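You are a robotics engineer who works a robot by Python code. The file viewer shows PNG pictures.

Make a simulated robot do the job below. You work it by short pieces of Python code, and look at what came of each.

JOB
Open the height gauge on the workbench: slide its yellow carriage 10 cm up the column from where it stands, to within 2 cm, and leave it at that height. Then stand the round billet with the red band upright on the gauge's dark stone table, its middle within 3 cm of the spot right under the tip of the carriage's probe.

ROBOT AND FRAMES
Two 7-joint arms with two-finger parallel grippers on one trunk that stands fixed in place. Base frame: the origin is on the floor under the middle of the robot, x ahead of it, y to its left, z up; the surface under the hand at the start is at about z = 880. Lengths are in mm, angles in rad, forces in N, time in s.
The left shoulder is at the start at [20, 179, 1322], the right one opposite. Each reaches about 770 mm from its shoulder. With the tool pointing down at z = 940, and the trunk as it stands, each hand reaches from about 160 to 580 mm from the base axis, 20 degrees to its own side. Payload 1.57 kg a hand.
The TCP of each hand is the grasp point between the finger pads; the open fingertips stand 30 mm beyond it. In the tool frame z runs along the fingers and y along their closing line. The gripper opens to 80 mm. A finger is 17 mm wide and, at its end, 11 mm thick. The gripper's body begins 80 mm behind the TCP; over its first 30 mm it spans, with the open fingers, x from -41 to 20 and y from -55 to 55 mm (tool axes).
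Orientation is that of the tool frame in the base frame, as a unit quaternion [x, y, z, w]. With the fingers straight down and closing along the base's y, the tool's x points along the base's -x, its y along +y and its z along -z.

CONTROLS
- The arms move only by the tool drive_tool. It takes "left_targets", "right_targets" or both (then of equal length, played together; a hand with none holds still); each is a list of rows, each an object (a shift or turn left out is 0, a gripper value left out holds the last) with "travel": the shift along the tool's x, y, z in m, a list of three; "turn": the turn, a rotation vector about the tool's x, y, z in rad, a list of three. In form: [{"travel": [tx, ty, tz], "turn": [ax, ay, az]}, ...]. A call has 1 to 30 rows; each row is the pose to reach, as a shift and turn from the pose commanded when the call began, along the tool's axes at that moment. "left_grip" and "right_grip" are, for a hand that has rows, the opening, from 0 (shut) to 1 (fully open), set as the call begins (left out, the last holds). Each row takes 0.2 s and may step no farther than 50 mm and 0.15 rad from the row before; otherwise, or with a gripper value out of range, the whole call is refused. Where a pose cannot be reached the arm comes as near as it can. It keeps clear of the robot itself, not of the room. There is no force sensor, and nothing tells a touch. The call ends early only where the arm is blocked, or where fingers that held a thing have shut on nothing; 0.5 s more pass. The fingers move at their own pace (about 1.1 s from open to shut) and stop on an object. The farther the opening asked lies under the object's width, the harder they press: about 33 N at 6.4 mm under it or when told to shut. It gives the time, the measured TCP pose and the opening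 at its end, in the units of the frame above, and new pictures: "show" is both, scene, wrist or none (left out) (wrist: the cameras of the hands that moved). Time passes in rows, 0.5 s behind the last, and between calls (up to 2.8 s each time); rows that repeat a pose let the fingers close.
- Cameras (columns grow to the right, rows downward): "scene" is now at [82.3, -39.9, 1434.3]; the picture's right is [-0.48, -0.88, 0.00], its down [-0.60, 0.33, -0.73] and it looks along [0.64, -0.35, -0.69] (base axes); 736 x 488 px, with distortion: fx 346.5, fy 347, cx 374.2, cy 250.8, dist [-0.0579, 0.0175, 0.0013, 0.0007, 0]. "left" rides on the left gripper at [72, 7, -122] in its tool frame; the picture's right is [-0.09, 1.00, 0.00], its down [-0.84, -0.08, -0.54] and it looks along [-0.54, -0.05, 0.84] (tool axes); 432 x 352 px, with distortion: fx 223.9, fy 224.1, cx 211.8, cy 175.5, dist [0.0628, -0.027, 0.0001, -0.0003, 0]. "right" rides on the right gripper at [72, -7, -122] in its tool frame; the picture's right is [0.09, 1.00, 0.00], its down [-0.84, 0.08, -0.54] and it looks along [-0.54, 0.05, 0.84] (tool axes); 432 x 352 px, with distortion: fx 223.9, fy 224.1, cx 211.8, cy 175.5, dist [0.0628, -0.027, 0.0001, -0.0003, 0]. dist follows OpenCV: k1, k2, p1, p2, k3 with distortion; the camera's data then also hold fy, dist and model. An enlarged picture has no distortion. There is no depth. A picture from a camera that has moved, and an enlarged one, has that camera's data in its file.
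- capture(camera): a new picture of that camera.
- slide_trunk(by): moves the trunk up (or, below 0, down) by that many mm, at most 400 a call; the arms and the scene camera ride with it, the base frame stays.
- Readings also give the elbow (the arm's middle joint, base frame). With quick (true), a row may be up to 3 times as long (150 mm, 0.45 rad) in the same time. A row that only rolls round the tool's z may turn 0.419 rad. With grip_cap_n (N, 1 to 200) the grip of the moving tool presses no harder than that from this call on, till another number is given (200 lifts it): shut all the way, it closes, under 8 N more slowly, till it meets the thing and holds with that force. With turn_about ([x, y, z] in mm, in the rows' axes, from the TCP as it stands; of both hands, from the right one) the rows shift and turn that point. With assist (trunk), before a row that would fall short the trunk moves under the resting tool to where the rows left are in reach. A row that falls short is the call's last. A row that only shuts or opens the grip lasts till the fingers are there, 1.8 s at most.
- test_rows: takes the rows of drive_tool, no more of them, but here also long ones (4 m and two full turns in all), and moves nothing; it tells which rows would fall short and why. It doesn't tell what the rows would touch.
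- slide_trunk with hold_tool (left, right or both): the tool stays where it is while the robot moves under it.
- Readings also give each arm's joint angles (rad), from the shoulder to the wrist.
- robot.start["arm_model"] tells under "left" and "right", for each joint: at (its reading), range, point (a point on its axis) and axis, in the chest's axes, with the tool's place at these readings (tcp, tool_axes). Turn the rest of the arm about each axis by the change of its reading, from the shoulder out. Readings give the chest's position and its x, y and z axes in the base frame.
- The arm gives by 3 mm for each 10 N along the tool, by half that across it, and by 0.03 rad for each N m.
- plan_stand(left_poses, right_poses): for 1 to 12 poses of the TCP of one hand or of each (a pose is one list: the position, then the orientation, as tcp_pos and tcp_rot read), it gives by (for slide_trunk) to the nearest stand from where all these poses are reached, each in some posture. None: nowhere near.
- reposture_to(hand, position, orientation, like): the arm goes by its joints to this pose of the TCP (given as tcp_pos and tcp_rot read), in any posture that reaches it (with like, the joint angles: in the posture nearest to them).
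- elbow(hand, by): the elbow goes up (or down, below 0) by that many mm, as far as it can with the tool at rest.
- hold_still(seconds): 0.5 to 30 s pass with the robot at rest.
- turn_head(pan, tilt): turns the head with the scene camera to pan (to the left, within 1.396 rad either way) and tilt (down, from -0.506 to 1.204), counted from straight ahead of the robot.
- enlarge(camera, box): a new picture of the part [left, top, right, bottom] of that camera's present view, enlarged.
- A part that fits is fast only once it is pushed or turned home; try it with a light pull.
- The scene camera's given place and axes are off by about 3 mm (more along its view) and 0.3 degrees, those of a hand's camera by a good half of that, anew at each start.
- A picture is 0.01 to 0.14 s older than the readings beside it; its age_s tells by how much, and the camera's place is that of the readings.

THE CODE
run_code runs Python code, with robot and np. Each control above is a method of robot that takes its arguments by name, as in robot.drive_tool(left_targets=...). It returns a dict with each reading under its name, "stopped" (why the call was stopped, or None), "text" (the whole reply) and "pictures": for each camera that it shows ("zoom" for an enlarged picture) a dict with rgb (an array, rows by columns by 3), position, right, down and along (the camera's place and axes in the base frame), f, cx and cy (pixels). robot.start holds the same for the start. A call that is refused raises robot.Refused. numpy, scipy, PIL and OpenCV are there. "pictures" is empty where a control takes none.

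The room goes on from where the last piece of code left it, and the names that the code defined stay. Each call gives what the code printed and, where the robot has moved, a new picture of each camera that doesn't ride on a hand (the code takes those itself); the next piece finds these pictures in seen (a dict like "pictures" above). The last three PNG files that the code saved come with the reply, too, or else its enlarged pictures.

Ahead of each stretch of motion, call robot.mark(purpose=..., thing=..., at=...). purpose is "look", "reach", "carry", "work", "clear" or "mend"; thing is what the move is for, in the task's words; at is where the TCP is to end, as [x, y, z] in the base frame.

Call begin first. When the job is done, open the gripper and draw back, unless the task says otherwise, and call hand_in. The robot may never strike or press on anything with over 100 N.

Request:
begin()

```text
The code runs in /workdir/runs/start0.
time_s: 0.0
left_tcp_pos: [400.8, -28.6, 1258.1]
left_tcp_rot: [0.0, 1.0, -0.001, 0.001]
left_finger_gap: 80.2
left_joint angles: [1.716, 0.187, -1.255, 1.449, 1.679, -1.925, 1.306]
left_elbow: [308.3, 204.3, 1373.8]
right_tcp_pos: [250.3, -312.7, 1327.9]
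right_tcp_rot: [0.0, 1.0, 0.0, 0.0]
right_finger_gap: 79.9
right_joint angles: [0.171, 2.026, 0.354, 2.033, -0.913, 1.798, -2.559]
right_elbow: [22.8, -434.0, 1460.6]
trunk travel left (down, up): [-375.0, 195.0]
chest position: [0.5, -0.1, 1321.7]
chest axes: [[1.0, 0.0, 0.0], [0.0, 1.0, 0.0], [0.0, 0.0, 1.0]]
head pan, tilt: [-0.504, 0.757]
at 0 s; pictures: scene
```

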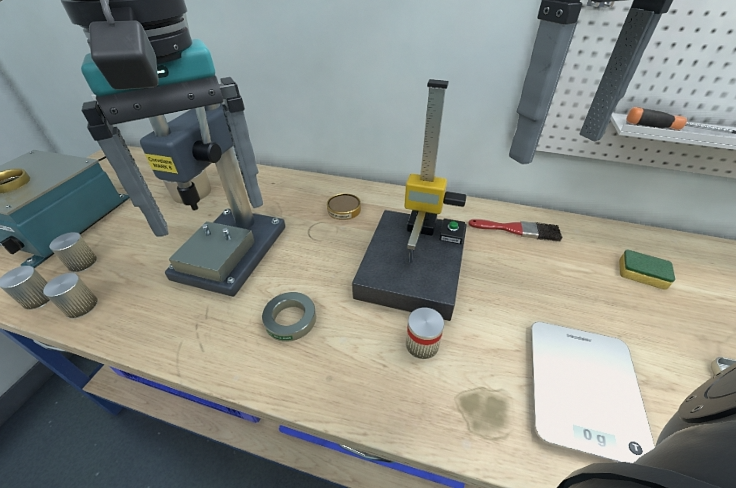

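```python
print({k:(v if k not in('pictures',) else None) for k,v in robot.start.items()})
from PIL import Image
import cv2
P0=robot.start['pictures']['scene']
print({k:v for k,v in P0.items() if k!='rgb'})
z1=robot.enlarge(camera='scene',box=[340,160,500,280])
z2=robot.enlarge(camera='scene',box=[340,250,500,370])
z3=robot.enlarge(camera='scene',box=[350,65,510,225])
print({k:v for k,v in z1['pictures']['zoom'].items() if k!='rgb'}, z1['pictures']['zoom']['rgb'].shape)
```

```text
{'stopped': None, 'text': 'time_s: 0.0\nleft_tcp_pos: [400.8, -28.6, 1258.1]\nleft_tcp_rot: [0.0, 1.0, -0.001, 0.001]\nleft_finger_gap: 80.2\nleft_joint angles: [1.716, 0.187, -1.255, 1.449, 1.679, -1.925, 1.306]\nleft_elbow: [308.3, 204.3, 1373.8]\nright_tcp_pos: [250.3, -312.7, 1327.9]\nright_tcp_rot: [0.0, 1.0, 0.0, 0.0]\nright_finger_gap: 79.9\nright_joint angles: [0.171, 2.026, 0.354, 2.033, -0.913, 1.798, -2.559]\nright_elbow: [22.8, -434.0, 1460.6]\ntrunk travel left (down, up): [-375.0, 195.0]\nchest position: [0.5, -0.1, 1321.7]\nchest axes: [[1.0, 0.0, 0.0], [0.0, 1.0, 0.0], [0.0, 0.0, 1.0]]\nhead pan, tilt: [-0.504, 0.757]', 'time_s': 0.0, 'left_tcp_pos': [400.8, -28.6, 1258.1], 'left_tcp_rot': [0.0, 1.0, -0.001, 0.001], 'left_finger_gap': 80.2, 'left_joint angles': [1.716, 0.187, -1.255, 1.449, 1.679, -1.925, 1.306], 'left_elbow': [308.3, 204.3, 1373.8], 'right_tcp_pos': [250.3, -312.7, 1327.9], 'right_tcp_rot': [0.0, 1.0, 0.0, 0.0], 'right_finger_gap': 79.9, 'right_joint angles': [0.171, 2.026, 0.354, 2.033, -0.913, 1.798, -2.559], 'right_elbow': [22.8, -434.0, 1460.6], 'trunk travel left (down, up)': [-375.0, 195.0], 'chest position': [0.5, -0.1, 1321.7], 'chest axes': [[1.0, 0.0, 0.0], [0.0, 1.0, 0.0], [0.0, 0.0, 1.0]], 'head pan, tilt': [-0.504, 0.757], 'pictures': None, 'arm_model':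 {'left': {'at': [1.71618, 0.18658, -1.25576, 1.44915, 1.67883, -1.9251, 1.30481], 'range': [[-1.15192, 2.96706], [-0.40143, 2.56563], [-2.56563, 2.56563], [0.03491, 2.51327], [-2.86234, 2.86234], [-2.00713, 2.00713], [-3.00197, 3.00197]], 'point': [[20.0, 113.2, 0.0], [20.0, 179.2, 0.0], [104.9, 195.4, 12.4], [306.8, 206.8, 50.9], [354.9, 137.3, 83.6], [399.9, -28.1, 147.0], [399.9, -28.1, 92.0]], 'axis': [[0.0, -1.0, 0.0], [-0.1449, 0.0, 0.9894], [-0.9723, -0.1854, -0.1424], [0.1946, -0.3045, -0.9324], [-0.2465, 0.9049, -0.347], [-0.9648, -0.2628, 0.0001], [0.0, 0.0, 1.0]], 'slides': [False, False, False, False, False, False, False], 'tcp': [399.9, -28.1, -63.0], 'tool_axes': [[-1.0, 0.0, 0.0], [0.0, 1.0, 0.0], [0.0, 0.0, -1.0]]}, 'right': {'at': [0.17069, 2.0258, 0.355, 2.03244, -0.91281, 1.79769, -2.55778], 'range': [[-1.15192, 2.96706], [-0.40143, 2.56563], [-2.56563, 2.56563], [0.03491, 2.51327], [-2.86234, 2.86234], [-2.00713, 2.00713], [-3.00197, 3.00197]], 'point': [[20.0, -113.2, 0.0], [20.0, -179.2, 0.0], [13.5, -257.7, 37.8], [22.9, -436.5, 139.4], [102.0, -411.1, 175.6], [250.6, -313.0, 216.7], [250.6, -313.0, 161.7]], 'axis': [[0.0, -1.0, 0.0], [-0.9855, 0.0, -0.1698], [-0.0746, -0.8982, 0.4332], [-0.4855, 0.4121, 0.771], [0.8131, 0.5369, 0.225], [-0.551, 0.8345, 0.0001], [0.0, 0.0001, -1.0]], 'slides': [False, False, False, False, False, False, False], 'tcp': [250.6, -313.0, 6.7], 'tool_axes': [[-1.0, 0.0002, 0.0], [0.0002, 1.0, 0.0001], [0.0, 0.0001, -1.0]]}}}
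{'position': array([  82.3,  -39.9, 1434.3]), 'right': array([-0.4832, -0.8755,  0.    ]), 'down': array([-0.6018,  0.3322, -0.7263]), 'along': array([ 0.6358, -0.351 , -0.6874]), 'f': 346.5, 'cx': 374.2, 'cy': 250.8, 'fy': 347.0, 'dist': array([-0.0579,  0.0175,  0.0013,  0.0007,  0.    ]), 'model': 'radial', 'age_s': 0.015}
{'position': array([  82.3,  -39.9, 1434.3]), 'right': array([-0.4832, -0.8755,  0.    ]), 'down': array([-0.6018,  0.3322, -0.7263]), 'along': array([ 0.6358, -0.351 , -0.6874]), 'f': 1391.5, 'cx': 181.7, 'cy': 368.8, 'age_s': 0.015} (486, 736, 3)
at 0 s; pictures: 002_zoom.png, 003_zoom.png, 004_zoom.png
```

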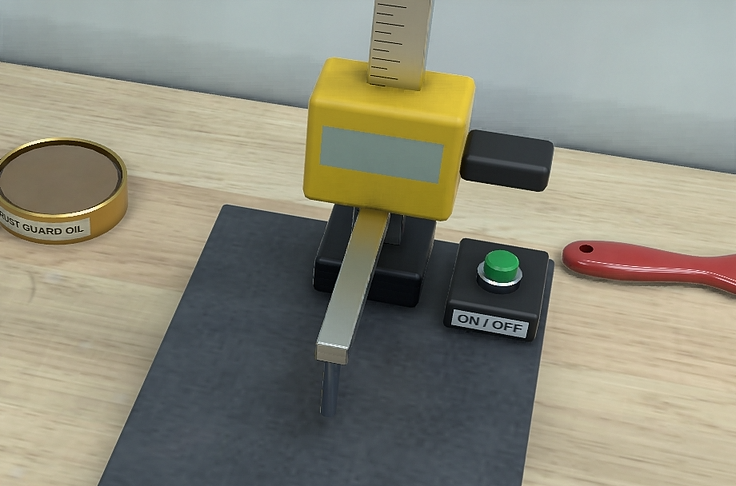

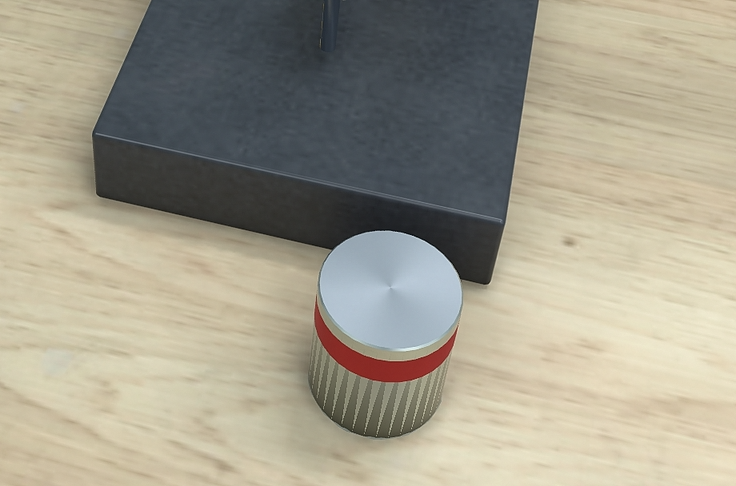

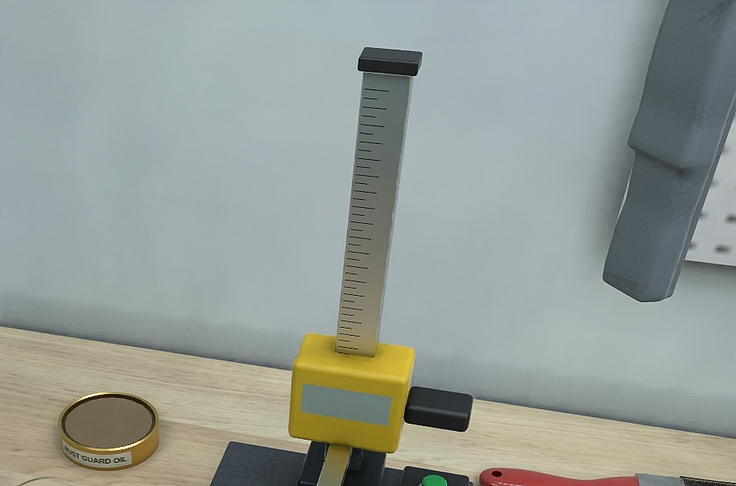

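```python
cl=robot.capture(camera='left')['pictures']['left']
cr=robot.capture(camera='right')['pictures']['right']
for n,c in (('l',cl),('r',cr)):
    print({k:v for k,v in c.items() if k!='rgb'})
    Image.fromarray(c['rgb']).resize((864,704),Image.LANCZOS).save(n+'.png')
```

```text
{'position': array([ 328.5,  -21.8, 1379.5]), 'right': array([0.0926, 0.9958, 0.0015]), 'down': array([ 0.8366, -0.0786,  0.5422]), 'along': array([ 0.54  , -0.0489, -0.8403]), 'f': 223.9, 'cx': 211.8, 'cy': 175.5, 'fy': 224.1, 'dist': array([ 0.0628, -0.027 ,  0.0001, -0.0003,  0.    ]), 'model': 'radial', 'age_s': 0.034}
{'position': array([ 179.5, -319.8, 1450.6]), 'right': array([-0.0942,  0.9956,  0.0011]), 'down': array([0.8364, 0.0785, 0.5424]), 'along': array([ 0.5399,  0.052 , -0.8401]), 'f': 223.9, 'cx': 211.8, 'cy': 175.5, 'fy': 224.1, 'dist': array([ 0.0628, -0.027 ,  0.0001, -0.0003,  0.    ]), 'model': 'radial', 'age_s': 0.046}
at 0 s; pictures: l.png, r.png
```

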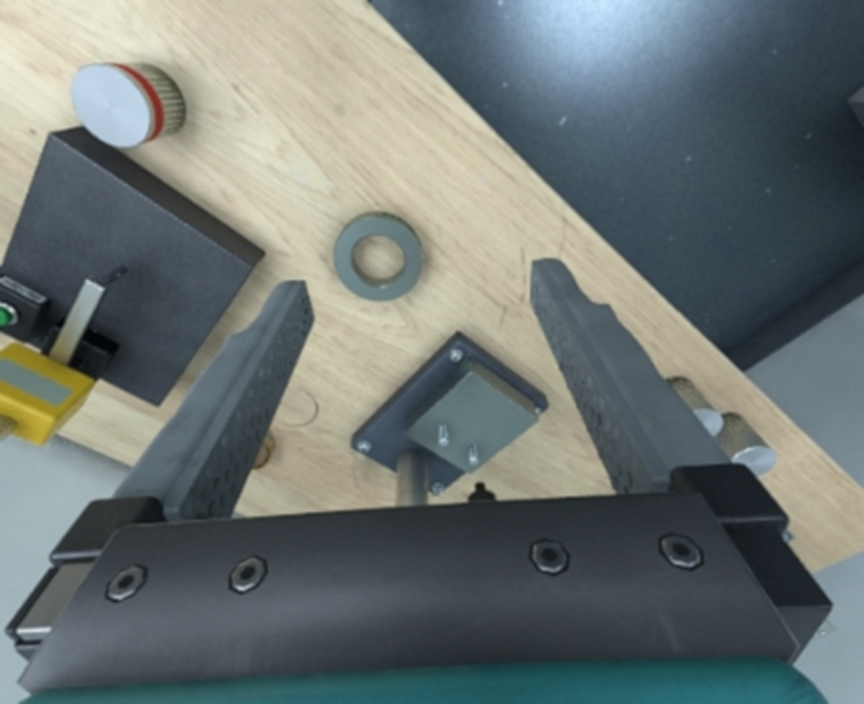

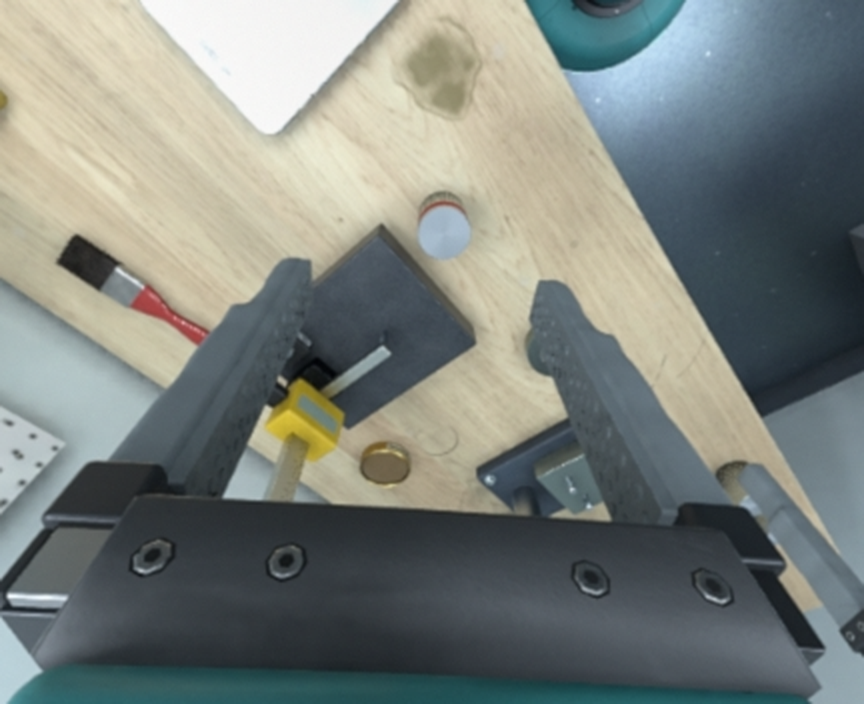

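```python
Z1=z1['pictures']['zoom'];Z2=z2['pictures']['zoom'];Z3=z3['pictures']['zoom']
ZL=robot.enlarge(camera='left',box=[0,110,140,230])['pictures']['zoom']
ZL2=robot.enlarge(camera='left',box=[0,20,140,140])['pictures']['zoom']
ZR=robot.enlarge(camera='right',box=[110,90,270,250])['pictures']['zoom']
for c in (ZL,ZL2,ZR): print(c['rgb'].shape,c['f'],c['cx'],c['cy'])
```

```text
(349, 432, 3) 659.1 621.9 190.5
(349, 432, 3) 668.5 625.8 451.8
(349, 432, 3) 493.5 262.8 186.5
at 0 s; pictures: 007_zoom.png, 008_zoom.png, 009_zoom.png
```

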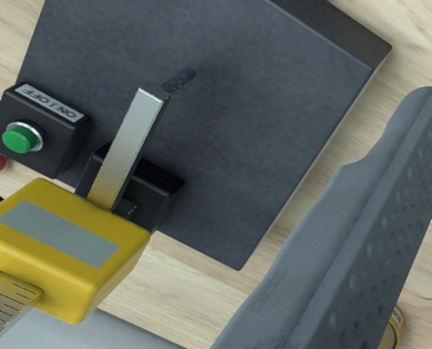

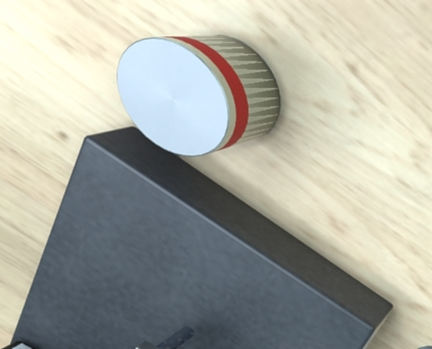

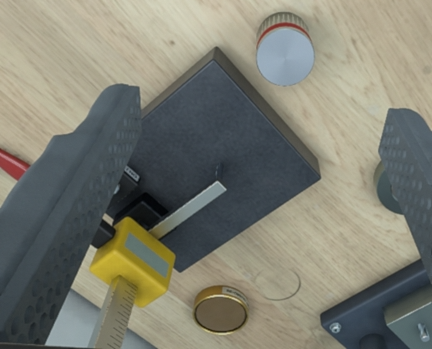

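```python
def ray(c,u,v):
    if 'dist' in c:
        K=np.array([[c['f'],0,c['cx']],[0,c['fy'],c['cy']],[0,0,1]])
        x,y=cv2.undistortPoints(np.array([[[u,v]]],float),K,np.array(c['dist'],float))[0,0]
    else:
        x=(u-c['cx'])/c['f'];y=(v-c['cy'])/c['f']
    d=np.array(c['along'])+x*np.array(c['right'])+y*np.array(c['down'])
    return np.array(c['position'],float),d/np.linalg.norm(d)
def tri(*obs):
    A=np.zeros((3,3));b=np.zeros(3);R=[ray(*o) for o in obs]
    for p,d in R:
        M=np.eye(3)-np.outer(d,d);A+=M;b+=M@p
    X=np.linalg.solve(A,b)
    return X.round(1),[round(float(np.linalg.norm(np.cross(X-p,d))),1) for p,d in R]
def onz(c,u,v,z):
    p,d=ray(c,u,v);return (p+d*(z-p[2])/d[2]).round(1)
def proj(c,X):
    d=np.array(X,float)-c['position'];x=d@c['right']/(d@c['along']);y=d@c['down']/(d@c['along'])
    if 'dist' in c:
        k1,k2,p1,p2,k3=c['dist'];r2=x*x+y*y;s=1+k1*r2+k2*r2*r2
        x,y=x*s+2*p1*x*y+p2*(r2+2*x*x),y*s+p1*(r2+2*y*y)+2*p2*x*y
        return np.array([c['cx']+c['f']*x,c['cy']+c['fy']*y])
    return np.array([c['cx']+c['f']*x,c['cy']+c['f']*y])
print('billet top',tri((Z2,390,288),(ZL2,173,97),(ZR,285,56)))
print('table front-right top',tri((Z2,503,222),(ZL2,87,138),(ZR,215,57)))
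print('table front-left top',tri((Z2,94,133),(ZL2,374,329),(ZR,320,178),(ZL,375,69)))
print('table front-left bottom',tri((Z2,97,195),(ZL2,393,304),(ZL,393,46)))
print('table back-left top',tri((Z1,224,205),(ZL,240,271),(ZR,180,272)))
print('probe tip',tri((Z1,328,415),(ZL,193,72),(ZR,219,166)))
print('arm end top left',tri((Z1,317,344),(ZL,163,99),(ZR,226,190)))
print('arm end top right',tri((Z1,348,348),(ZL,140,88),(ZR,218,181)))
print('green',tri((Z1,503,261),(ZL,15,139)))
print('disp TL',tri((Z1,323,126),(ZL,96,268),(ZR,165,279)))
print('disp BL',tri((Z1,321,164),(ZL,121,249),(ZR,170,265)))
print('disp BR',tri((Z1,440,181),(ZL,26,201),(ZR,130,232)))
print('disp TR',tri((Z1,444,144),(ZR,124,246)))
```

```text
billet top (array([ 340.2, -281.6,  947.1]), [1.4, 1.4, 0.8])
table front-right top (array([ 355.8, -356.2,  927.6]), [2.1, 2.9, 1.9])
table front-left top (array([ 497.2, -218.5,  925. ]), [2.7, 1.4, 1.5, 0.9])
table front-left bottom (array([ 499.9, -221.6,  870.2]), [1.3, 0.8, 0.8])
table back-left top (array([ 670.5, -392.1,  926.3]), [2.8, 1.8, 1.5])
probe tip (array([ 484. , -344.5,  934. ]), [3.5, 1.2, 2.8])
arm end top left (array([ 481.4, -332.4,  989.4]), [2.7, 0.5, 2.6])
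arm end top right (array([ 471. , -342.3,  990.4]), [2.8, 1.3, 1.8])
green (array([ 513.4, -477.4,  958.6]), [0.9, 0.9])
disp TL (array([ 574.3, -392.8, 1039.5]), [3.2, 1.2, 2.4])
disp BL (array([ 574.8, -391.8, 1016.4]), [4.1, 2.2, 2.3])
disp BR (array([ 531.6, -436. , 1015.7]), [3.2, 1.7, 1.8])
disp TR (array([ 531.5, -436.4, 1038.3]), [2.3, 2.3])
at 0 s; pictures: none, as the robot has not moved
```

```python
Z4=robot.enlarge(camera='scene',box=[395,168,485,228])['pictures']['zoom']
ZR2=robot.enlarge(camera='right',box=[120,160,205,235])['pictures']['zoom']
Z5=robot.enlarge(camera='scene',box=[40,0,300,250])['pictures']['zoom']
Image.fromarray(Z4['rgb']).save('a.png')
Image.fromarray(ZR2['rgb']).resize((864,698),Image.LANCZOS).save('b.png')
Image.fromarray(Z5['rgb']).save('c.png')
print(ZR2['rgb'].shape)
```

```text
(349, 432, 3)
at 0 s; pictures: a.png, b.png, c.png
```

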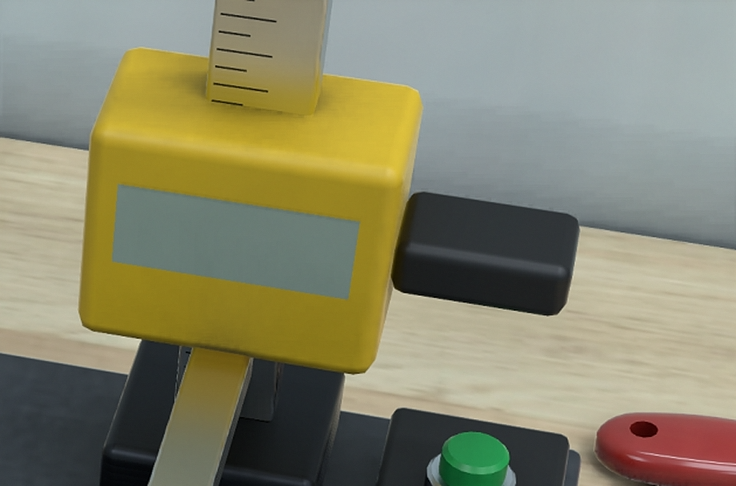

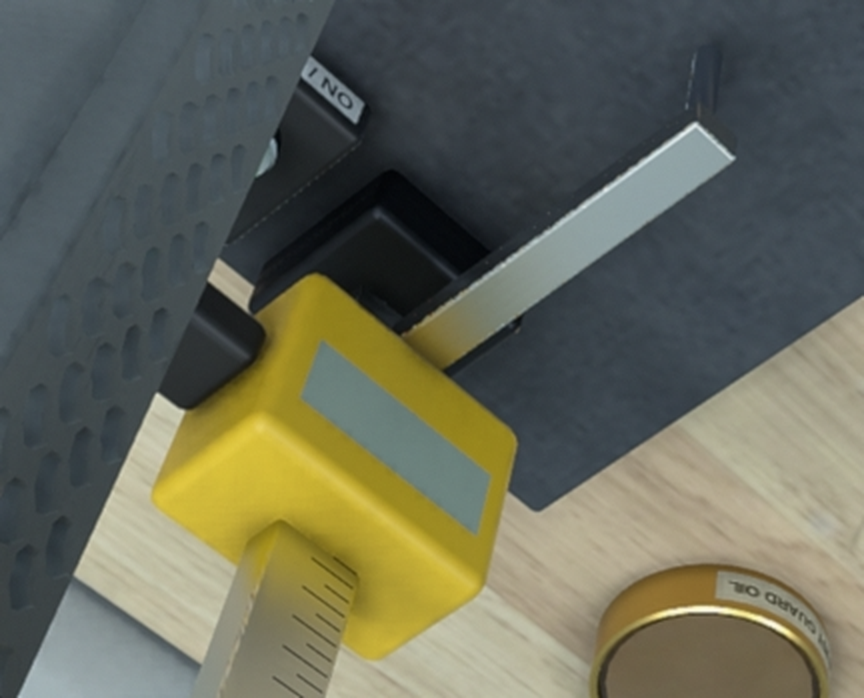

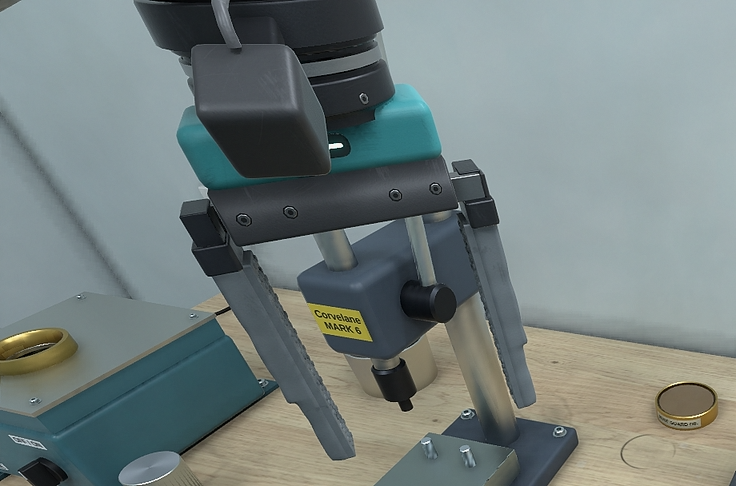

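```python
from scipy.optimize import least_squares
from scipy.spatial.transform import Rotation as Rot, Slerp
h=lambda u,v:((u-.5)/2,(v-.5)/2)
OBS={
'bil':[('s',Z2,390,288),('l',ZL2,173,97),('r',ZR,285,56)],
'FR':[('s',Z2,503,222),('l',ZL2,87,138),('r',ZR,215,57)],
'FL':[('s',Z2,94,133),('l',ZL2,374,329),('r',ZR,320,178)],
'FLb':[('s',Z2,97,195),('l',ZL2,393,304)],
'FRb':[('s',Z2,490,284),('r',ZR,217,46)],
'BL':[('s',Z1,224,205),('l',ZL,240,271),('r',ZR2,*h(536,511))],
'aL':[('s',Z1,317,344),('l',ZL,163,99),('r',ZR2,*h(735,157))],
'aR':[('s',Z1,348,348),('l',ZL,140,88),('r',ZR2,*h(697,122))],
'green':[('s',Z1,503,261),('l',ZL,15,139)],
'dTL':[('s',Z4,119,184),('l',ZL,96,268),('r',ZR2,*h(477,534))],
'dBL':[('s',Z4,112.5,261),('l',ZL,121,249),('r',ZR2,*h(490,473))],
'dBR':[('s',Z4,348,298),('l',ZL,26,201),('r',ZR2,*h(324,340))],
'dTR':[('s',Z4,359.5,222),('r',ZR2,*h(302,395))],
}
def corr(c,p):
    R=Rot.from_rotvec(p[3:6]).as_matrix();d=dict(c)
    d['position']=np.array(c['position'])+p[:3]
    for k in('right','down','along'): d[k]=R@c[k]
    return d
names=list(OBS);X0=np.array([tri(*[o[1:] for o in OBS[n]])[0] for n in names])
ci={'s':0,'l':1,'r':2}
def res(x):
    C=x[:18].reshape(3,6);X=x[18:].reshape(-1,3);r=[]
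    for n,Xi in zip(names,X):
        for k,c,u,v in OBS[n]:
            r+=list((proj(corr(c,C[ci[k]]),Xi)-[u,v])/c['f']/0.0012)
    for i,s in enumerate((1,.6,.6)):
        r+=list(C[i,:3]/(2.5*s))+list(C[i,3:]/(0.004*(1 if i==0 else .8)))
    return r
S=least_squares(res,np.r_[np.zeros(18),X0.ravel()])
C=S.x[:18].reshape(3,6);X=dict(zip(names,S.x[18:].reshape(-1,3)))
print(C.round(4),S.cost)
for n in names: print(n,X[n].round(1))
w=X['FL']-X['FR'];w[2]=0;print(np.linalg.norm(w),np.degrees(np.arctan2(w[1],w[0])))
u_=X['BL']-X['FL'];print(np.linalg.norm(u_),np.degrees(np.arctan2(u_[1],u_[0])))
cs=lambda c:corr(c,C[0]);cL=lambda c:corr(c,C[1]);cR=lambda c:corr(c,C[2])
print('tab root top front',tri((cs(Z4),402,248),(cR(ZR2),*h(252,358))))
print('tab root top back',tri((cs(Z4),414,193),(cR(ZR2),*h(187,408))))
print('tab root bot front',tri((cs(Z4),394,288),(cR(ZR2),*h(263,328))))
print('car top FR',tri((cs(Z4),397,178),(cR(ZR2),*h(262,425))))
print('car top BR',tri((cs(Z4),419,91),(cR(ZR2),*h(153,496))))
print('tip',tri((cs(Z1),328,413),(cL(ZL),191,73),(cR(ZR2),*h(707,52))))
```

```text
[[-1.4940e-01 -3.3260e-01  7.8970e-01 -4.0000e-04 -4.1000e-03  1.1000e-03]
 [-4.2920e-01  5.1510e-01  8.4010e-01 -2.0000e-04  2.1000e-03 -1.6000e-03]
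 [ 4.8300e-01 -3.9540e-01 -1.1243e+00 -1.2000e-03  8.0000e-04 -1.0000e-04]] 17.722411671659863
bil [ 339.6 -281.7  949.5]
FR [ 355.7 -356.   929.5]
FL [ 495.9 -218.7  927.3]
FLb [ 493.2 -216.8  884.3]
FRb [ 355.5 -356.8  883.7]
BL [ 669.4 -392.   928.6]
aL [ 479.6 -331.7  992. ]
aR [ 470.4 -342.4  992. ]
green [ 508.1 -469.1  968.1]
dTL [ 571.8 -391.6 1042.5]
dBL [ 574.6 -392.8 1017.1]
dBR [ 530.9 -435.3 1017.5]
dTR [ 530.3 -435.4 1040.8]
196.24374368790305 44.380847206862846
245.16818633911316 -44.97053282364114
tab root top front (array([ 530.6, -451.3, 1027.4]), [0.1, 0.1])
tab root top back (array([ 549. , -469.3, 1027.5]), [0.0, 0.0])
tab root bot front (array([ 531.5, -451.8, 1014.1]), [0.0, 0.0])
car top FR (array([ 527.8, -442.1, 1054.1]), [1.4, 1.4])
car top BR (array([ 555. , -470.7, 1054.6]), [0.1, 0.1])
tip (array([ 481.4, -343.4,  939.1]), [0.4, 0.7, 0.3])
at 0 s; pictures: none, as the robot has not moved
```

```python
print('tab end top front',onz(cs(Z4),570,270,1027.5),'back',onz(cs(Z4),578,217,1027.5),'bot front',onz(cs(Z4),563,313,1014))
print('billet edges',onz(cs(Z2),319,283,949),onz(cs(Z2),463,297,949))
print('billet bottom front',onz(cs(Z2),375,437,882))
print('column top',[onz(cs(Z3),390,55,z) for z in (1200,1220,1240,1260)])
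AM=robot.start['arm_model']['right']
def fk(q,chest=np.array([0.5,-0.1,1321.7])):
    R=np.eye(3);t=np.zeros(3);pts=[]
    for i in range(7):
        p=np.array(AM['point'][i]);a=np.array(AM['axis'][i]);a=a/np.linalg.norm(a)
        pts.append(R@p+t+chest)
        Ri=Rot.from_rotvec(a*(q[i]-AM['at'][i])).as_matrix()
        t=t+R@(p-Ri@p);R=R@Ri
    return R@np.array(AM['tcp'])+t+chest,R@np.array(AM['tool_axes']).T,np.array(pts)
def ori(az,pitch,roll):
    # az: heading of the fingers, pitch: below the horizontal, roll 0: camera under the hand
    a,p=np.radians([az,pitch]);z=np.array([np.cos(a)*np.cos(p),np.sin(a)*np.cos(p),-np.sin(p)])
    y=np.array([-np.sin(a),np.cos(a),0]);x=np.cross(y,z)
    return Rot.from_matrix(np.c_[x,y,z])*Rot.from_rotvec([0,0,np.radians(roll)])
def rows(p0,R0,poses):
    return [{'travel':(R0.inv().apply(np.array(p)-p0)/1000).tolist(),'turn':(R0.inv()*R).as_rotvec().tolist()} for p,R in poses]
def bez(pts,s):
    pts=[np.array(p,float) for p in pts]
    while len(pts)>1: pts=[a*(1-s)+b*s for a,b in zip(pts[:-1],pts[1:])]
    return pts[0]
def ease(n,k=0.5):
    t=np.arange(1,n+1)/n;return (1-k)*t+k*(3*t*t-2*t**3)
def path(pts,R0,R1,n,k=0.5):
    sl=Slerp([0,1],Rot.concatenate([R0,R1]))
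    return [(bez(pts,s),sl(min(s,1))) for s in ease(n,k)]
def steps(p0,R0,poses):
    P=[(p0,R0)]+poses
    return max(np.linalg.norm(b[0]-a[0]) for a,b in zip(P[:-1],P[1:])),max((a[1].inv()*b[1]).magnitude() for a,b in zip(P[:-1],P[1:]))
pc=np.array(robot.start['right_tcp_pos']);Rc=Rot.from_quat(robot.start['right_tcp_rot'])
TAB=np.array([522.,-478,1021])
for az in (-45,-30):
  for roll in (90,-90):
    R1=ori(az,0,roll);z=R1.apply([0,0,1]);pre=TAB-90*z
    ps=path([pc,pre-60*z+[0,0,60],pre],Rc,R1,20)+[(TAB-45*z,R1),(TAB,R1),(TAB+[0,0,50],R1),(TAB+[0,0,100],R1)]
    print(az,roll,'x',R1.apply([1,0,0]).round(2),(Rc.inv()*R1).magnitude(),steps(pc,Rc,ps))
    print(robot.test_rows(right_targets=rows(pc,Rc,ps))['text'])
```

```text
tab end top front [ 501.9 -482.4 1027.5] back [ 519.5 -499.6 1027.5] bot front [ 501.8 -483.1 1014. ]
billet edges [ 357.4 -256.8  949. ] [ 322.4 -305.5  949. ]
billet bottom front [ 315.5 -264.   882. ]
column top [array([ 696. , -532.3, 1200. ]), array([ 643.8, -490.4, 1220. ]), array([ 591.5, -448.6, 1240. ]), array([ 539.3, -406.7, 1260. ])]
-45 90 x [ 0.71  0.71 -0.  ] 2.59356424596948 (np.float64(50.0), 0.16177356984234637)
right hand would fall short: row 16, 17, 18, 19, 20, 21, 22, 23, 24 (row 16: the arm would meet the robot's body; short by 15.0 mm and 0.157 rad; another posture of the arm reaches the last pose; with assist the robot looks for a place from which the rows are in reach)
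-45 -90 x [-0.71 -0.71 -0.  ] 1.7177715174584016 (np.float64(50.0), 0.10714599840146792)
right hand would fall short: row 15, 16, 17, 18, 19, 20, 21, 22, 23, 24 (row 15: joint 1, 2 at its end (1 is at the shoulder); short by 16.0 mm and 0.105 rad; another posture of the arm reaches the last pose; with assist the robot looks for a place from which the rows are in reach)
-30 90 x [ 0.5   0.87 -0.  ] 2.4188584057763776 (np.float64(50.0), 0.1508762930603018)
every row is in reach
-30 -90 x [-0.5  -0.87 -0.  ] 1.8234765819369751 (np.float64(50.0), 0.11373935179831919)
right hand would fall short: row 14, 15, 16, 17, 18, 19, 20, 21, 22, 23, 24 (row 14: joint 2, 5 at its end (1 is at the shoulder); short by 10.0 mm and 0.052 rad; another posture of the arm reaches the last pose; with assist the robot looks for a place from which the rows are in reach)
at 0 s; pictures: scene
```

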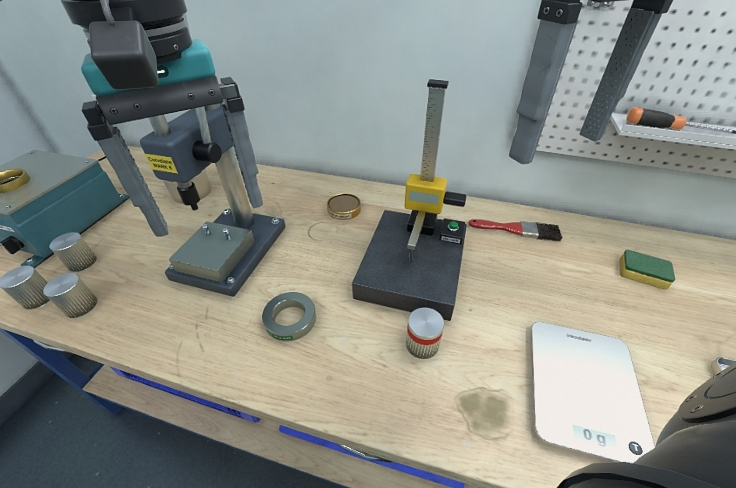

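```python
lo,hi=np.array(AM['range']).T
q0=np.array(robot.start['right_joint angles'])
def ik(p,R,qi,chest=np.array([0.5,-0.1,1321.7]),wq=0.5,wm=0.0):
    def f(q):
        t,M,_=fk(q,chest)
        return np.r_[t-p,200*(Rot.from_matrix(M)*R.inv()).as_rotvec(),wq*(q-qi),wm*((q-(lo+hi)/2)/((hi-lo)/2))**3]
    s=least_squares(f,np.clip(qi,lo+.021,hi-.021),bounds=(lo+.02,hi-.02),max_nfev=60)
    return s.x,np.linalg.norm(s.fun[:6])
np.set_printoptions(suppress=True,linewidth=160)
for az,roll in ((-35,90),(-35,-90)):
    R1=ori(az,0,roll);z=R1.apply([0,0,1]);pre=TAB-90*z
    ps=path([pc,pre-30*z+[0,0,100],pre],Rc,R1,14)+[(TAB,R1),(TAB+[0,0,100],R1)]
    q=q0.copy();print(az,roll)
    for p,R in ps:
        q,e=ik(p,R,q,wq=3,wm=1.5);pts=fk(q)[2]
        print(p.round(),q.round(2),round(e,1),pts[3].round(),pts[5].round())
```

```text
-35 90
[ 265. -321. 1310.] [ 0.23  1.95  0.27  2.06 -1.    1.73 -2.5 ] 0.0 [  21. -447. 1440.] [ 250. -328. 1520.]
[ 283. -331. 1288.] [ 0.36  1.84  0.12  2.09 -1.12  1.67 -2.43] 0.0 [  18. -459. 1408.] [ 248. -346. 1494.]
[ 304. -343. 1262.] [ 0.59  1.88 -0.24  2.13 -1.19  1.43 -2.4 ] 0.1 [  -3. -459. 1406.] [ 244. -364. 1462.]
[ 326. -355. 1234.] [ 0.69  1.95 -0.51  2.17 -1.26  1.14 -2.34] 0.1 [ -20. -455. 1410.] [ 239. -380. 1424.]
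[ 347. -367. 1205.] [ 0.73  1.98 -0.72  2.2  -1.4   0.84 -2.21] 0.1 [ -29. -454. 1409.] [ 232. -391. 1379.]
[ 368. -379. 1176.] [ 0.74  1.96 -0.92  2.22 -1.69  0.57 -1.92] 0.1 [ -28. -457. 1400.] [ 226. -397. 1330.]
[ 386. -389. 1148.] [ 0.93  1.88 -1.23  2.23 -2.24  0.46 -1.41] 0.2 [ -24. -465. 1366.] [ 223. -396. 1279.]
[ 403. -399. 1121.] [ 1.4   1.8  -1.79  2.2  -2.84  0.48 -0.85] 0.5 [ -18. -469. 1322.] [ 222. -389. 1228.]
[ 417. -407. 1097.] [ 2.24  1.94 -2.55  2.14 -2.84  0.52 -0.97] 18.9 [ -35. -457. 1248.] [ 223. -393. 1197.]
[ 428. -413. 1076.] [ 2.25  1.96 -2.55  2.09 -2.84  0.47 -0.86] 54.2 [ -39. -455. 1244.] [ 221. -406. 1190.]
[ 436. -418. 1057.] [ 2.26  2.   -2.55  2.07 -2.84  0.46 -0.77] 85.6 [ -46. -451. 1237.] [ 217. -414. 1185.]
[ 442. -422. 1042.] [ 2.31  2.13 -2.55  2.08 -2.84  0.44 -0.78] 112.2 [ -67. -435. 1210.] [ 201. -419. 1176.]
[ 446. -425. 1030.] [ 2.69  2.55 -2.55  1.97 -2.4   0.48 -1.59] 120.4 [ -61. -356. 1103.] [ 196. -433. 1140.]
[ 448. -426. 1021.] [ 2.68  2.55 -2.55  1.96 -2.44  0.46 -1.47] 135.1 [ -62. -356. 1104.] [ 195. -434. 1137.]
[ 522. -478. 1021.] [ 2.95  2.55 -2.55  1.65 -2.06  0.48 -2.  ] 147.6 [  -1. -356. 1089.] [ 233. -486. 1123.]
[ 522. -478. 1121.] [ 2.95  2.55 -2.55  1.87 -2.48  0.5  -1.56] 115.3 [  -1. -356. 1089.] [ 238. -450. 1171.]
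-35 -90
[ 265. -321. 1310.] [ 0.14  2.03  0.33  2.07 -1.01  1.74 -2.59] 0.0 [  28. -437. 1461.] [ 258. -308. 1520.]
[ 283. -331. 1288.] [ 0.09  2.03  0.3   2.11 -1.14  1.66 -2.61] 0.0 [  35. -437. 1461.] [ 267. -302. 1495.]
[ 304. -343. 1262.] [ 0.02  2.04  0.27  2.16 -1.29  1.56 -2.62] 0.0 [  45. -436. 1460.] [ 275. -295. 1465.]
[ 326. -355. 1234.] [-0.07  2.05  0.23  2.21 -1.49  1.46 -2.59] 0.0 [  58. -435. 1460.] [ 282. -287. 1428.]
[ 347. -367. 1205.] [-0.19  2.07  0.21  2.25 -1.72  1.36 -2.53] 0.0 [  75. -432. 1459.] [ 287. -280. 1387.]
[ 368. -379. 1176.] [-0.35  2.1   0.19  2.28 -1.98  1.29 -2.42] 0.0 [  99. -428. 1455.] [ 290. -275. 1341.]
[ 386. -389. 1148.] [-0.54  2.14  0.19  2.27 -2.26  1.28 -2.28] 0.0 [ 127. -422. 1446.] [ 292. -271. 1293.]
[ 403. -399. 1121.] [-0.74  2.18  0.2   2.24 -2.53  1.31 -2.14] 0.1 [ 157. -414. 1430.] [ 291. -271. 1244.]
[ 417. -407. 1097.] [-0.94  2.25  0.2   2.18 -2.75  1.37 -2.02] 0.1 [ 187. -403. 1410.] [ 289. -273. 1196.]
[ 428. -413. 1076.] [-1.09  2.49  0.06  2.09 -2.84  1.4  -1.73] 0.2 [ 239. -355. 1405.] [ 286. -277. 1150.]
[ 436. -418. 1057.] [-1.13  2.55  0.04  2.03 -2.84  1.4  -1.72] 22.8 [ 251. -342. 1399.] [ 292. -281. 1139.]
[ 442. -422. 1042.] [-1.13  2.55  0.03  2.01 -2.84  1.39 -1.77] 49.3 [ 251. -342. 1399.] [ 297. -285. 1139.]
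[ 446. -425. 1030.] [-1.13  2.55  0.03  2.   -2.84  1.38 -1.82] 71.1 [ 251. -342. 1399.] [ 300. -287. 1139.]
[ 448. -426. 1021.] [-1.13  2.55  0.03  1.99 -2.84  1.37 -1.85] 87.6 [ 251. -342. 1399.] [ 302. -288. 1139.]
[ 522. -478. 1021.] [-1.13  2.55  0.01  1.71 -2.84  1.07 -1.92] 96.1 [ 251. -343. 1399.] [ 360. -336. 1151.]
[ 522. -478. 1121.] [-1.13  2.55  0.07  1.68 -2.84  1.27 -1.96] 44.8 [ 252. -341. 1399.] [ 376. -325. 1159.]
at 0 s; pictures: none, as the robot has not moved
```

```python
rng=np.random.default_rng(0)
def sols(p,R,chest=np.array([0.5,-0.1,1321.7]),n=25):
    out=[]
    for i in range(n):
        q,e=ik(p,R,lo+(hi-lo)*rng.random(7),chest,wq=0,wm=1.0)
        if e<1 and not any(np.abs(q-o).max()<0.3 for o in out): out.append(q)
    for q in out:
        pts=fk(q,chest)[2];print('   ',q.round(2),'elbow',pts[3].round(),'wrist',pts[5].round())
    return out
BIL=np.array([339.6,-281.7,922.])
for az,roll in ((-35,90),(-35,-90)):
    R1=ori(az,0,roll);z=R1.apply([0,0,1]);print('pre',az,roll);sols(TAB-90*z,R1)
for pit,roll in ((45,0),(45,180)):
    R1=ori(-30,pit,roll);print('bil',pit,roll);sols(BIL,R1);print('place');sols(np.array([481,-343,968.]),R1)
```

```text
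pre -35 90
    [ 0.1   0.97 -0.72  1.69  2.23  1.18  0.44] elbow [  60. -409. 1145.] wrist [ 276. -306. 1021.]
    [ 0.07 -0.19  0.67  1.69 -2.45  0.08 -2.45] elbow [  62. -141. 1035.] wrist [ 276. -306. 1021.]
    [ 0.03 -0.14  0.6   1.69 -0.12 -0.06  1.55] elbow [  53. -154. 1032.] wrist [ 276. -306. 1021.]
    [ 0.72  1.11 -1.59  1.69 -0.68 -1.44 -2.43] elbow [ 122. -428. 1206.] wrist [ 276. -306. 1021.]
    [-0.14  0.29  0.16  1.69  1.91  0.49 -0.04] elbow [  10. -266. 1042.] wrist [ 276. -306. 1021.]
    [ 0.01 -0.1   0.55  1.69 -0.71 -0.08  2.19] elbow [  46. -164. 1031.] wrist [ 276. -306. 1021.]
    [-0.11  0.71 -0.27  1.69  2.07  0.91  0.24] elbow [  22. -363. 1094.] wrist [ 276. -306. 1021.]
    [ 1.24 -0.29  2.32  1.69  0.86 -1.25 -0.78] elbow [ 284. -115. 1212.] wrist [ 276. -306. 1021.]
pre -35 -90
    [-0.15  0.52 -0.06  1.69 -1.16 -0.73  0.12] elbow [  10. -323. 1067.] wrist [ 276. -306. 1021.]
    [ 0.1  -0.23  0.73  1.69 -2.12  0.13  0.31] elbow [  71. -130. 1038.] wrist [ 276. -306. 1021.]
    [ 0.19  1.02 -0.86  1.69 -0.87 -1.24  0.49] elbow [  71. -416. 1157.] wrist [ 276. -306. 1021.]
    [ 0.51  1.1  -1.31  1.69 -0.75 -1.37  0.63] elbow [ 102. -427. 1189.] wrist [ 276. -306. 1021.]
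    [-0.01 -0.08  0.52  1.69  2.23  0.11  2.42] elbow [  42. -171. 1030.] wrist [ 276. -306. 1021.]
    [ 0.19  1.02 -0.86  1.69  2.28  1.24 -2.65] elbow [  71. -416. 1158.] wrist [ 276. -306. 1021.]
    [ 1.19 -0.34  2.23  1.69 -2.24  1.19 -0.73] elbow [ 276. -103. 1200.] wrist [ 276. -306. 1021.]
bil 45 0
    [-0.37  0.22 -0.04  2.15 -0.31 -1.15  0.74] elbow [ -56. -243. 1047.] wrist [ 211. -207. 1070.]
    [ 0.19  1.04 -1.02  2.15 -0.13 -1.39  1.74] elbow [  66. -418. 1159.] wrist [ 211. -207. 1070.]
    [-0.36  0.35 -0.11  2.15  2.84  1.19 -2.27] elbow [ -50. -275. 1054.] wrist [ 211. -207. 1070.]
    [-0.33  0.51 -0.23  2.15 -0.28 -1.24  1.06] elbow [ -36. -317. 1070.] wrist [ 211. -207. 1070.]
place
    [ 1.1   1.06 -1.67  1.76  0.33 -1.08  1.74] elbow [ 167. -420. 1243.] wrist [ 352. -269. 1116.]
    [ 1.06  1.06 -1.63  1.76 -2.82  1.09 -1.42] elbow [ 165. -420. 1239.] wrist [ 352. -269. 1116.]
    [ 0.45  0.93 -0.79  1.76  0.21 -1.19  1.32] elbow [ 121. -401. 1160.] wrist [ 352. -269. 1116.]
    [ 0.15  0.37 -0.02  1.76 -0.06 -1.24  0.62] elbow [  89. -283. 1057.] wrist [ 352. -269. 1116.]
    [ 0.38 -0.33  0.68  1.76  2.8   1.07  2.91] elbow [ 146. -101. 1069.] wrist [ 352. -269. 1116.]
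    [ 0.78  1.04 -1.25  1.76  0.28 -1.14  1.56] elbow [ 146. -418. 1207.] wrist [ 352. -269. 1116.]
    [ 1.64 -0.35  2.44  1.76 -0.14 -0.62 -2.  ] elbow [ 301.  -98. 1319.] wrist [ 352. -269. 1116.]
bil 45 180
    [-0.32  0.55 -0.26  2.15 -0.27 -1.25 -2.04] elbow [ -32. -325. 1073.] wrist [ 211. -207. 1070.]
    [-0.37  0.29 -0.08  2.15  2.84  1.17  0.81] elbow [ -53. -260. 1050.] wrist [ 211. -207. 1070.]
    [ 0.93  1.08 -1.9   2.15 -0.02 -1.42 -1.01] elbow [ 143. -424. 1218.] wrist [ 211. -207. 1070.]
    [ 0.14  1.02 -0.97  2.15 -0.14 -1.38 -1.43] elbow [  61. -416. 1154.] wrist [ 211. -207. 1070.]
place
    [ 0.99  1.06 -1.54  1.76 -2.83  1.1   1.69] elbow [ 160. -420. 1232.] wrist [ 352. -269. 1116.]
    [ 0.3  -0.21  0.53  1.76  2.84  1.12 -0.07] elbow [ 128. -131. 1054.] wrist [ 352. -269. 1116.]
    [ 0.26  0.76 -0.45  1.76  0.12 -1.23 -2.06] elbow [ 102. -371. 1116.] wrist [ 352. -269. 1116.]
    [ 1.68 -0.3   2.51  1.76 -0.1  -0.61  1.03] elbow [ 305. -110. 1330.] wrist [ 352. -269. 1116.]
    [ 0.35 -0.29  0.62  1.76 -0.33 -1.09  2.97] elbow [ 139. -112. 1063.] wrist [ 352. -269. 1116.]
    [ 0.59  1.   -1.    1.76  0.24 -1.17 -1.7 ] elbow [ 132. -411. 1183.] wrist [ 352. -269. 1116.]
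at 0 s; pictures: none, as the robot has not moved
```

```python
U=np.array([0.703,-0.711,0]);W=np.array([0.711,0.703,0])
print('bench back edge',[ (onz(cs(P0),*p,882), round(onz(cs(P0),*p,882)@U)) for p in ((300,170),(500,202),(700,230))])
print('bench front edge',[ (onz(cs(P0),*p,882), round(onz(cs(P0),*p,882)@U)) for p in ((100,360),(300,423),(500,478))])
print('scale',[onz(cs(P0),*p,900) for p in ((532,322),(625,340),(535,435))])
for az in (-35,-40):
  R1=ori(az,0,-90);z=R1.apply([0,0,1]);pre=TAB-120*z+[0,0,25]
  for qi in ([-0.15,0.52,-0.06,1.69,-1.16,-0.73,0.12],[0.0,0.9,-0.6,1.69,-0.9,-1.1,0.4]):
    q1,e=ik(pre,R1,np.array(qi));print(az,pre.round(),q1.round(2),e)
    for s in np.linspace(0,1,11):
        t,M,pts=fk(q0+(q1-q0)*s);d=(pre-pc)/np.linalg.norm(pre-pc);tip=t+30*M[:,2]
        print('  ',t.round(),'dev',round(np.linalg.norm(np.cross(t-pc,d))),'tip u,w',round(tip@U),round(tip@W),'z',M[:,2].round(2),'wrist',pts[5].round(),'elb',pts[3].round())
print(TAB@U,TAB@W)
```

```text
bench back edge [(array([1034.1, -298.1,  882. ]), 939), (array([ 602.8, -723.1,  882. ]), 938), (array([  260.2, -1101.2,   882. ]), 966)]
bench front edge [(array([587. , 245.8, 882. ]), 238), (array([314.9, -36.7, 882. ]), 247), (array([ 109.1, -254.1,  882. ]), 257)]
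scale [array([ 269.2, -478.8,  900. ]), array([ 156.7, -597.8,  900. ]), array([ 124.1, -330.6,  900. ])]
-35 [ 424. -409. 1046.] [-0.25  0.53 -0.04  1.88 -1.07 -0.8   0.  ] 0.0008951592720130878
   [ 251. -313. 1328.] dev 1 tip u,w 399 -42 z [-0. -0. -1.] wrist [ 251. -313. 1538.] elb [  23. -437. 1461.]
   [ 301. -286. 1300.] dev 49 tip u,w 412 22 z [ 0.15  0.28 -0.95] wrist [ 269. -344. 1499.] elb [  35. -454. 1421.]
   [ 348. -263. 1284.] dev 95 tip u,w 427 80 z [ 0.31  0.51 -0.81] wrist [ 284. -369. 1453.] elb [  43. -466. 1377.]
   [ 392. -250. 1276.] dev 133 tip u,w 449 127 z [ 0.46  0.65 -0.6 ] wrist [ 295. -387. 1402.] elb [  48. -471. 1332.]
   [ 432. -251. 1271.] dev 160 tip u,w 480 159 z [ 0.62  0.7  -0.36] wrist [ 302. -397. 1347.] elb [  48. -468. 1286.]
   [ 464. -267. 1262.] dev 174 tip u,w 519 172 z [ 0.76  0.63 -0.14] wrist [ 304. -399. 1291.] elb [  45. -460. 1241.]
   [ 487. -295. 1243.] dev 173 tip u,w 560 168 z [0.88 0.47 0.04] wrist [ 301. -393. 1235.] elb [  39. -444. 1199.]
   [ 496. -329. 1211.] dev 156 tip u,w 599 147 z [0.96 0.23 0.14] wrist [ 294. -378. 1180.] elb [  29. -423. 1160.]
   [ 490. -365. 1165.] dev 121 tip u,w 625 112 z [ 0.98 -0.05  0.17] wrist [ 283. -355. 1130.] elb [  16. -396. 1125.]
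   [ 466. -393. 1109.] dev 69 tip u,w 634 68 z [ 0.94 -0.33  0.11] wrist [ 269. -325. 1085.] elb [   1. -363. 1095.]
   [ 424. -409. 1046.] dev 0 tip u,w 618 19 z [ 0.82 -0.57  0.  ] wrist [ 252. -289. 1046.] elb [ -15. -327. 1071.]
-35 [ 424. -409. 1046.] [-0.06  0.98 -0.56  1.88 -0.91 -1.23  0.33] 0.0005224284927262281
   [ 251. -313. 1328.] dev 1 tip u,w 399 -42 z [-0. -0. -1.] wrist [ 251. -313. 1538.] elb [  23. -437. 1461.]
   [ 303. -286. 1299.] dev 50 tip u,w 414 24 z [ 0.16  0.27 -0.95] wrist [ 271. -342. 1498.] elb [  32. -450. 1432.]
   [ 354. -265. 1281.] dev 96 tip u,w 434 83 z [ 0.32  0.48 -0.82] wrist [ 287. -366. 1452.] elb [  39. -461. 1400.]
   [ 402. -256. 1270.] dev 134 tip u,w 463 129 z [ 0.5   0.6  -0.63] wrist [ 299. -382. 1402.] elb [  44. -467. 1368.]
   [ 445. -261. 1260.] dev 161 tip u,w 499 160 z [ 0.66  0.62 -0.42] wrist [ 306. -391. 1348.] elb [  48. -470. 1334.]
   [ 479. -279. 1245.] dev 174 tip u,w 541 173 z [ 0.81  0.54 -0.23] wrist [ 309. -393. 1293.] elb [  50. -470. 1301.]
   [ 501. -307. 1221.] dev 171 tip u,w 582 168 z [ 0.92  0.38 -0.08] wrist [ 307. -386. 1238.] elb [  50. -465. 1268.]
   [ 507. -340. 1187.] dev 152 tip u,w 616 146 z [0.99 0.15 0.02] wrist [ 300. -372. 1184.] elb [  48. -457. 1235.]
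   [ 497. -371. 1144.] dev 116 tip u,w 636 111 z [ 0.99 -0.1   0.05] wrist [ 288. -351. 1133.] elb [  45. -446. 1204.]
   [ 469. -396. 1095.] dev 64 tip u,w 638 68 z [ 0.94 -0.35  0.04] wrist [ 272. -323. 1087.] elb [  40. -431. 1174.]
   [ 424. -409. 1046.] dev 0 tip u,w 618 19 z [ 0.82 -0.57  0.  ] wrist [ 252. -289. 1046.] elb [  34. -413. 1146.]
-40 [ 430. -401. 1046.] [-0.18  0.45 -0.07  1.86 -1.1  -0.89 -0.06] 0.0009372565442045826
   [ 251. -313. 1328.] dev 1 tip u,w 399 -42 z [-0. -0. -1.] wrist [ 251. -313. 1538.] elb [  23. -437. 1461.]
   [ 303. -286. 1301.] dev 49 tip u,w 414 24 z [ 0.17  0.29 -0.94] wrist [ 268. -346. 1499.] elb [  34. -455. 1418.]
   [ 353. -263. 1287.] dev 96 tip u,w 431 84 z [ 0.33  0.52 -0.79] wrist [ 283. -372. 1452.] elb [  43. -467. 1373.]
   [ 399. -251. 1283.] dev 135 tip u,w 456 132 z [ 0.5   0.66 -0.56] wrist [ 295. -391. 1401.] elb [  48. -471. 1325.]
   [ 440. -255. 1280.] dev 163 tip u,w 490 162 z [ 0.65  0.69 -0.31] wrist [ 303. -400. 1345.] elb [  50. -467. 1277.]
   [ 473. -273. 1272.] dev 177 tip u,w 531 174 z [ 0.79  0.6  -0.07] wrist [ 306. -400. 1288.] elb [  48. -456. 1231.]
   [ 496. -303. 1253.] dev 177 tip u,w 574 168 z [0.9  0.42 0.11] wrist [ 306. -390. 1231.] elb [  44. -438. 1187.]
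   [ 504. -338. 1219.] dev 159 tip u,w 612 145 z [0.97 0.16 0.2 ] wrist [ 301. -371. 1176.] elb [  36. -413. 1146.]
   [ 497. -371. 1170.] dev 124 tip u,w 636 111 z [ 0.97 -0.13  0.21] wrist [ 293. -344. 1126.] elb [  26. -382. 1111.]
   [ 472. -394. 1111.] dev 70 tip u,w 639 69 z [ 0.9  -0.41  0.14] wrist [ 282. -308. 1082.] elb [  15. -346. 1081.]
   [ 430. -401. 1046.] dev 0 tip u,w 617 27 z [ 0.77 -0.64  0.  ] wrist [ 269. -266. 1046.] elb [   2. -305. 1058.]
-40 [ 430. -401. 1046.] [ 0.    0.88 -0.57  1.86 -0.9  -1.3   0.23] 0.0006547262855379748
   [ 251. -313. 1328.] dev 1 tip u,w 399 -42 z [-0. -0. -1.] wrist [ 251. -313. 1538.] elb [  23. -437. 1461.]
   [ 305. -285. 1300.] dev 51 tip u,w 415 26 z [ 0.17  0.28 -0.94] wrist [ 270. -344. 1498.] elb [  31. -451. 1429.]
   [ 359. -264. 1285.] dev 99 tip u,w 436 87 z [ 0.35  0.5  -0.79] wrist [ 286. -369. 1452.] elb [  39. -462. 1395.]
   [ 409. -256. 1278.] dev 138 tip u,w 467 135 z [ 0.53  0.62 -0.58] wrist [ 298. -386. 1401.] elb [  44. -468. 1360.]
   [ 453. -263. 1272.] dev 166 tip u,w 506 165 z [ 0.69  0.63 -0.36] wrist [ 307. -394. 1347.] elb [  49. -471. 1324.]
   [ 487. -283. 1258.] dev 179 tip u,w 550 176 z [ 0.84  0.53 -0.15] wrist [ 312. -394. 1291.] elb [  52. -468. 1288.]
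   [ 509. -313. 1234.] dev 177 tip u,w 593 169 z [ 0.94  0.34 -0.  ] wrist [ 312. -384. 1235.] elb [  53. -462. 1252.]
   [ 516. -346. 1198.] dev 157 tip u,w 628 146 z [0.99 0.09 0.08] wrist [ 307. -366. 1181.] elb [  53. -451. 1217.]
   [ 505. -375. 1151.] dev 120 tip u,w 646 112 z [ 0.98 -0.17  0.1 ] wrist [ 299. -340. 1130.] elb [  52. -436. 1184.]
   [ 476. -395. 1099.] dev 67 tip u,w 643 71 z [ 0.9  -0.42  0.07] wrist [ 286. -306. 1085.] elb [  49. -417. 1154.]
   [ 430. -401. 1046.] dev 0 tip u,w 617 27 z [ 0.77 -0.64  0.  ] wrist [ 269. -266. 1046.] elb [  45. -395. 1125.]
706.824 35.10800000000002
at 0 s; pictures: none, as the robot has not moved
```

```python
RT=ori(-35,0,-90);zT=RT.apply([0,0,1]);pre=TAB-130*zT+[0,0,22]
q1,e=ik(pre,RT,np.array([-0.2,0.7,-0.22,1.88,-1.0,-0.95,0.15]));print(q1.round(2),e)
robot.mark(purpose='reach',thing='yellow carriage',at=TAB.tolist())
r=robot.reposture_to(hand='right',position=pre.tolist(),orientation=RT.as_quat().tolist(),like=q1.tolist())
print(r['text'])
c1=robot.capture(camera='right')['pictures']['right']
Image.fromarray(c1['rgb']).resize((864,704),Image.LANCZOS).save('r.png')
print(proj(c1,TAB))
```

```text
[-0.25  0.71 -0.21  1.9  -1.04 -0.99  0.14] 0.00010250966082021431
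time_s: 4.0
left_tcp_pos: [400.9, -28.6, 1258.1]
left_tcp_rot: [0.0, 1.0, -0.001, 0.001]
left_finger_gap: 80.2
left_joint angles: [1.716, 0.187, -1.255, 1.449, 1.679, -1.925, 1.306]
left_elbow: [308.3, 204.3, 1373.8]
right_tcp_pos: [415.7, -402.6, 1042.5]
right_tcp_rot: [-0.328, 0.627, -0.626, 0.328]
right_finger_gap: 79.9
right_joint angles: [-0.258, 0.686, -0.185, 1.904, -1.047, -0.96, 0.122]
right_elbow: [-9.7, -357.8, 1093.9]
trunk travel left (down, up): [-375.0, 195.0]
chest position: [0.6, -0.1, 1321.6]
chest axes: [[1.0, 0.0, -0.0001], [0.0, 1.0, 0.0], [0.0001, 0.0, 1.0]]
head pan, tilt: [-0.504, 0.757]
[232.14659653 107.99104683]
at 4 s; pictures: scene, r.png
```

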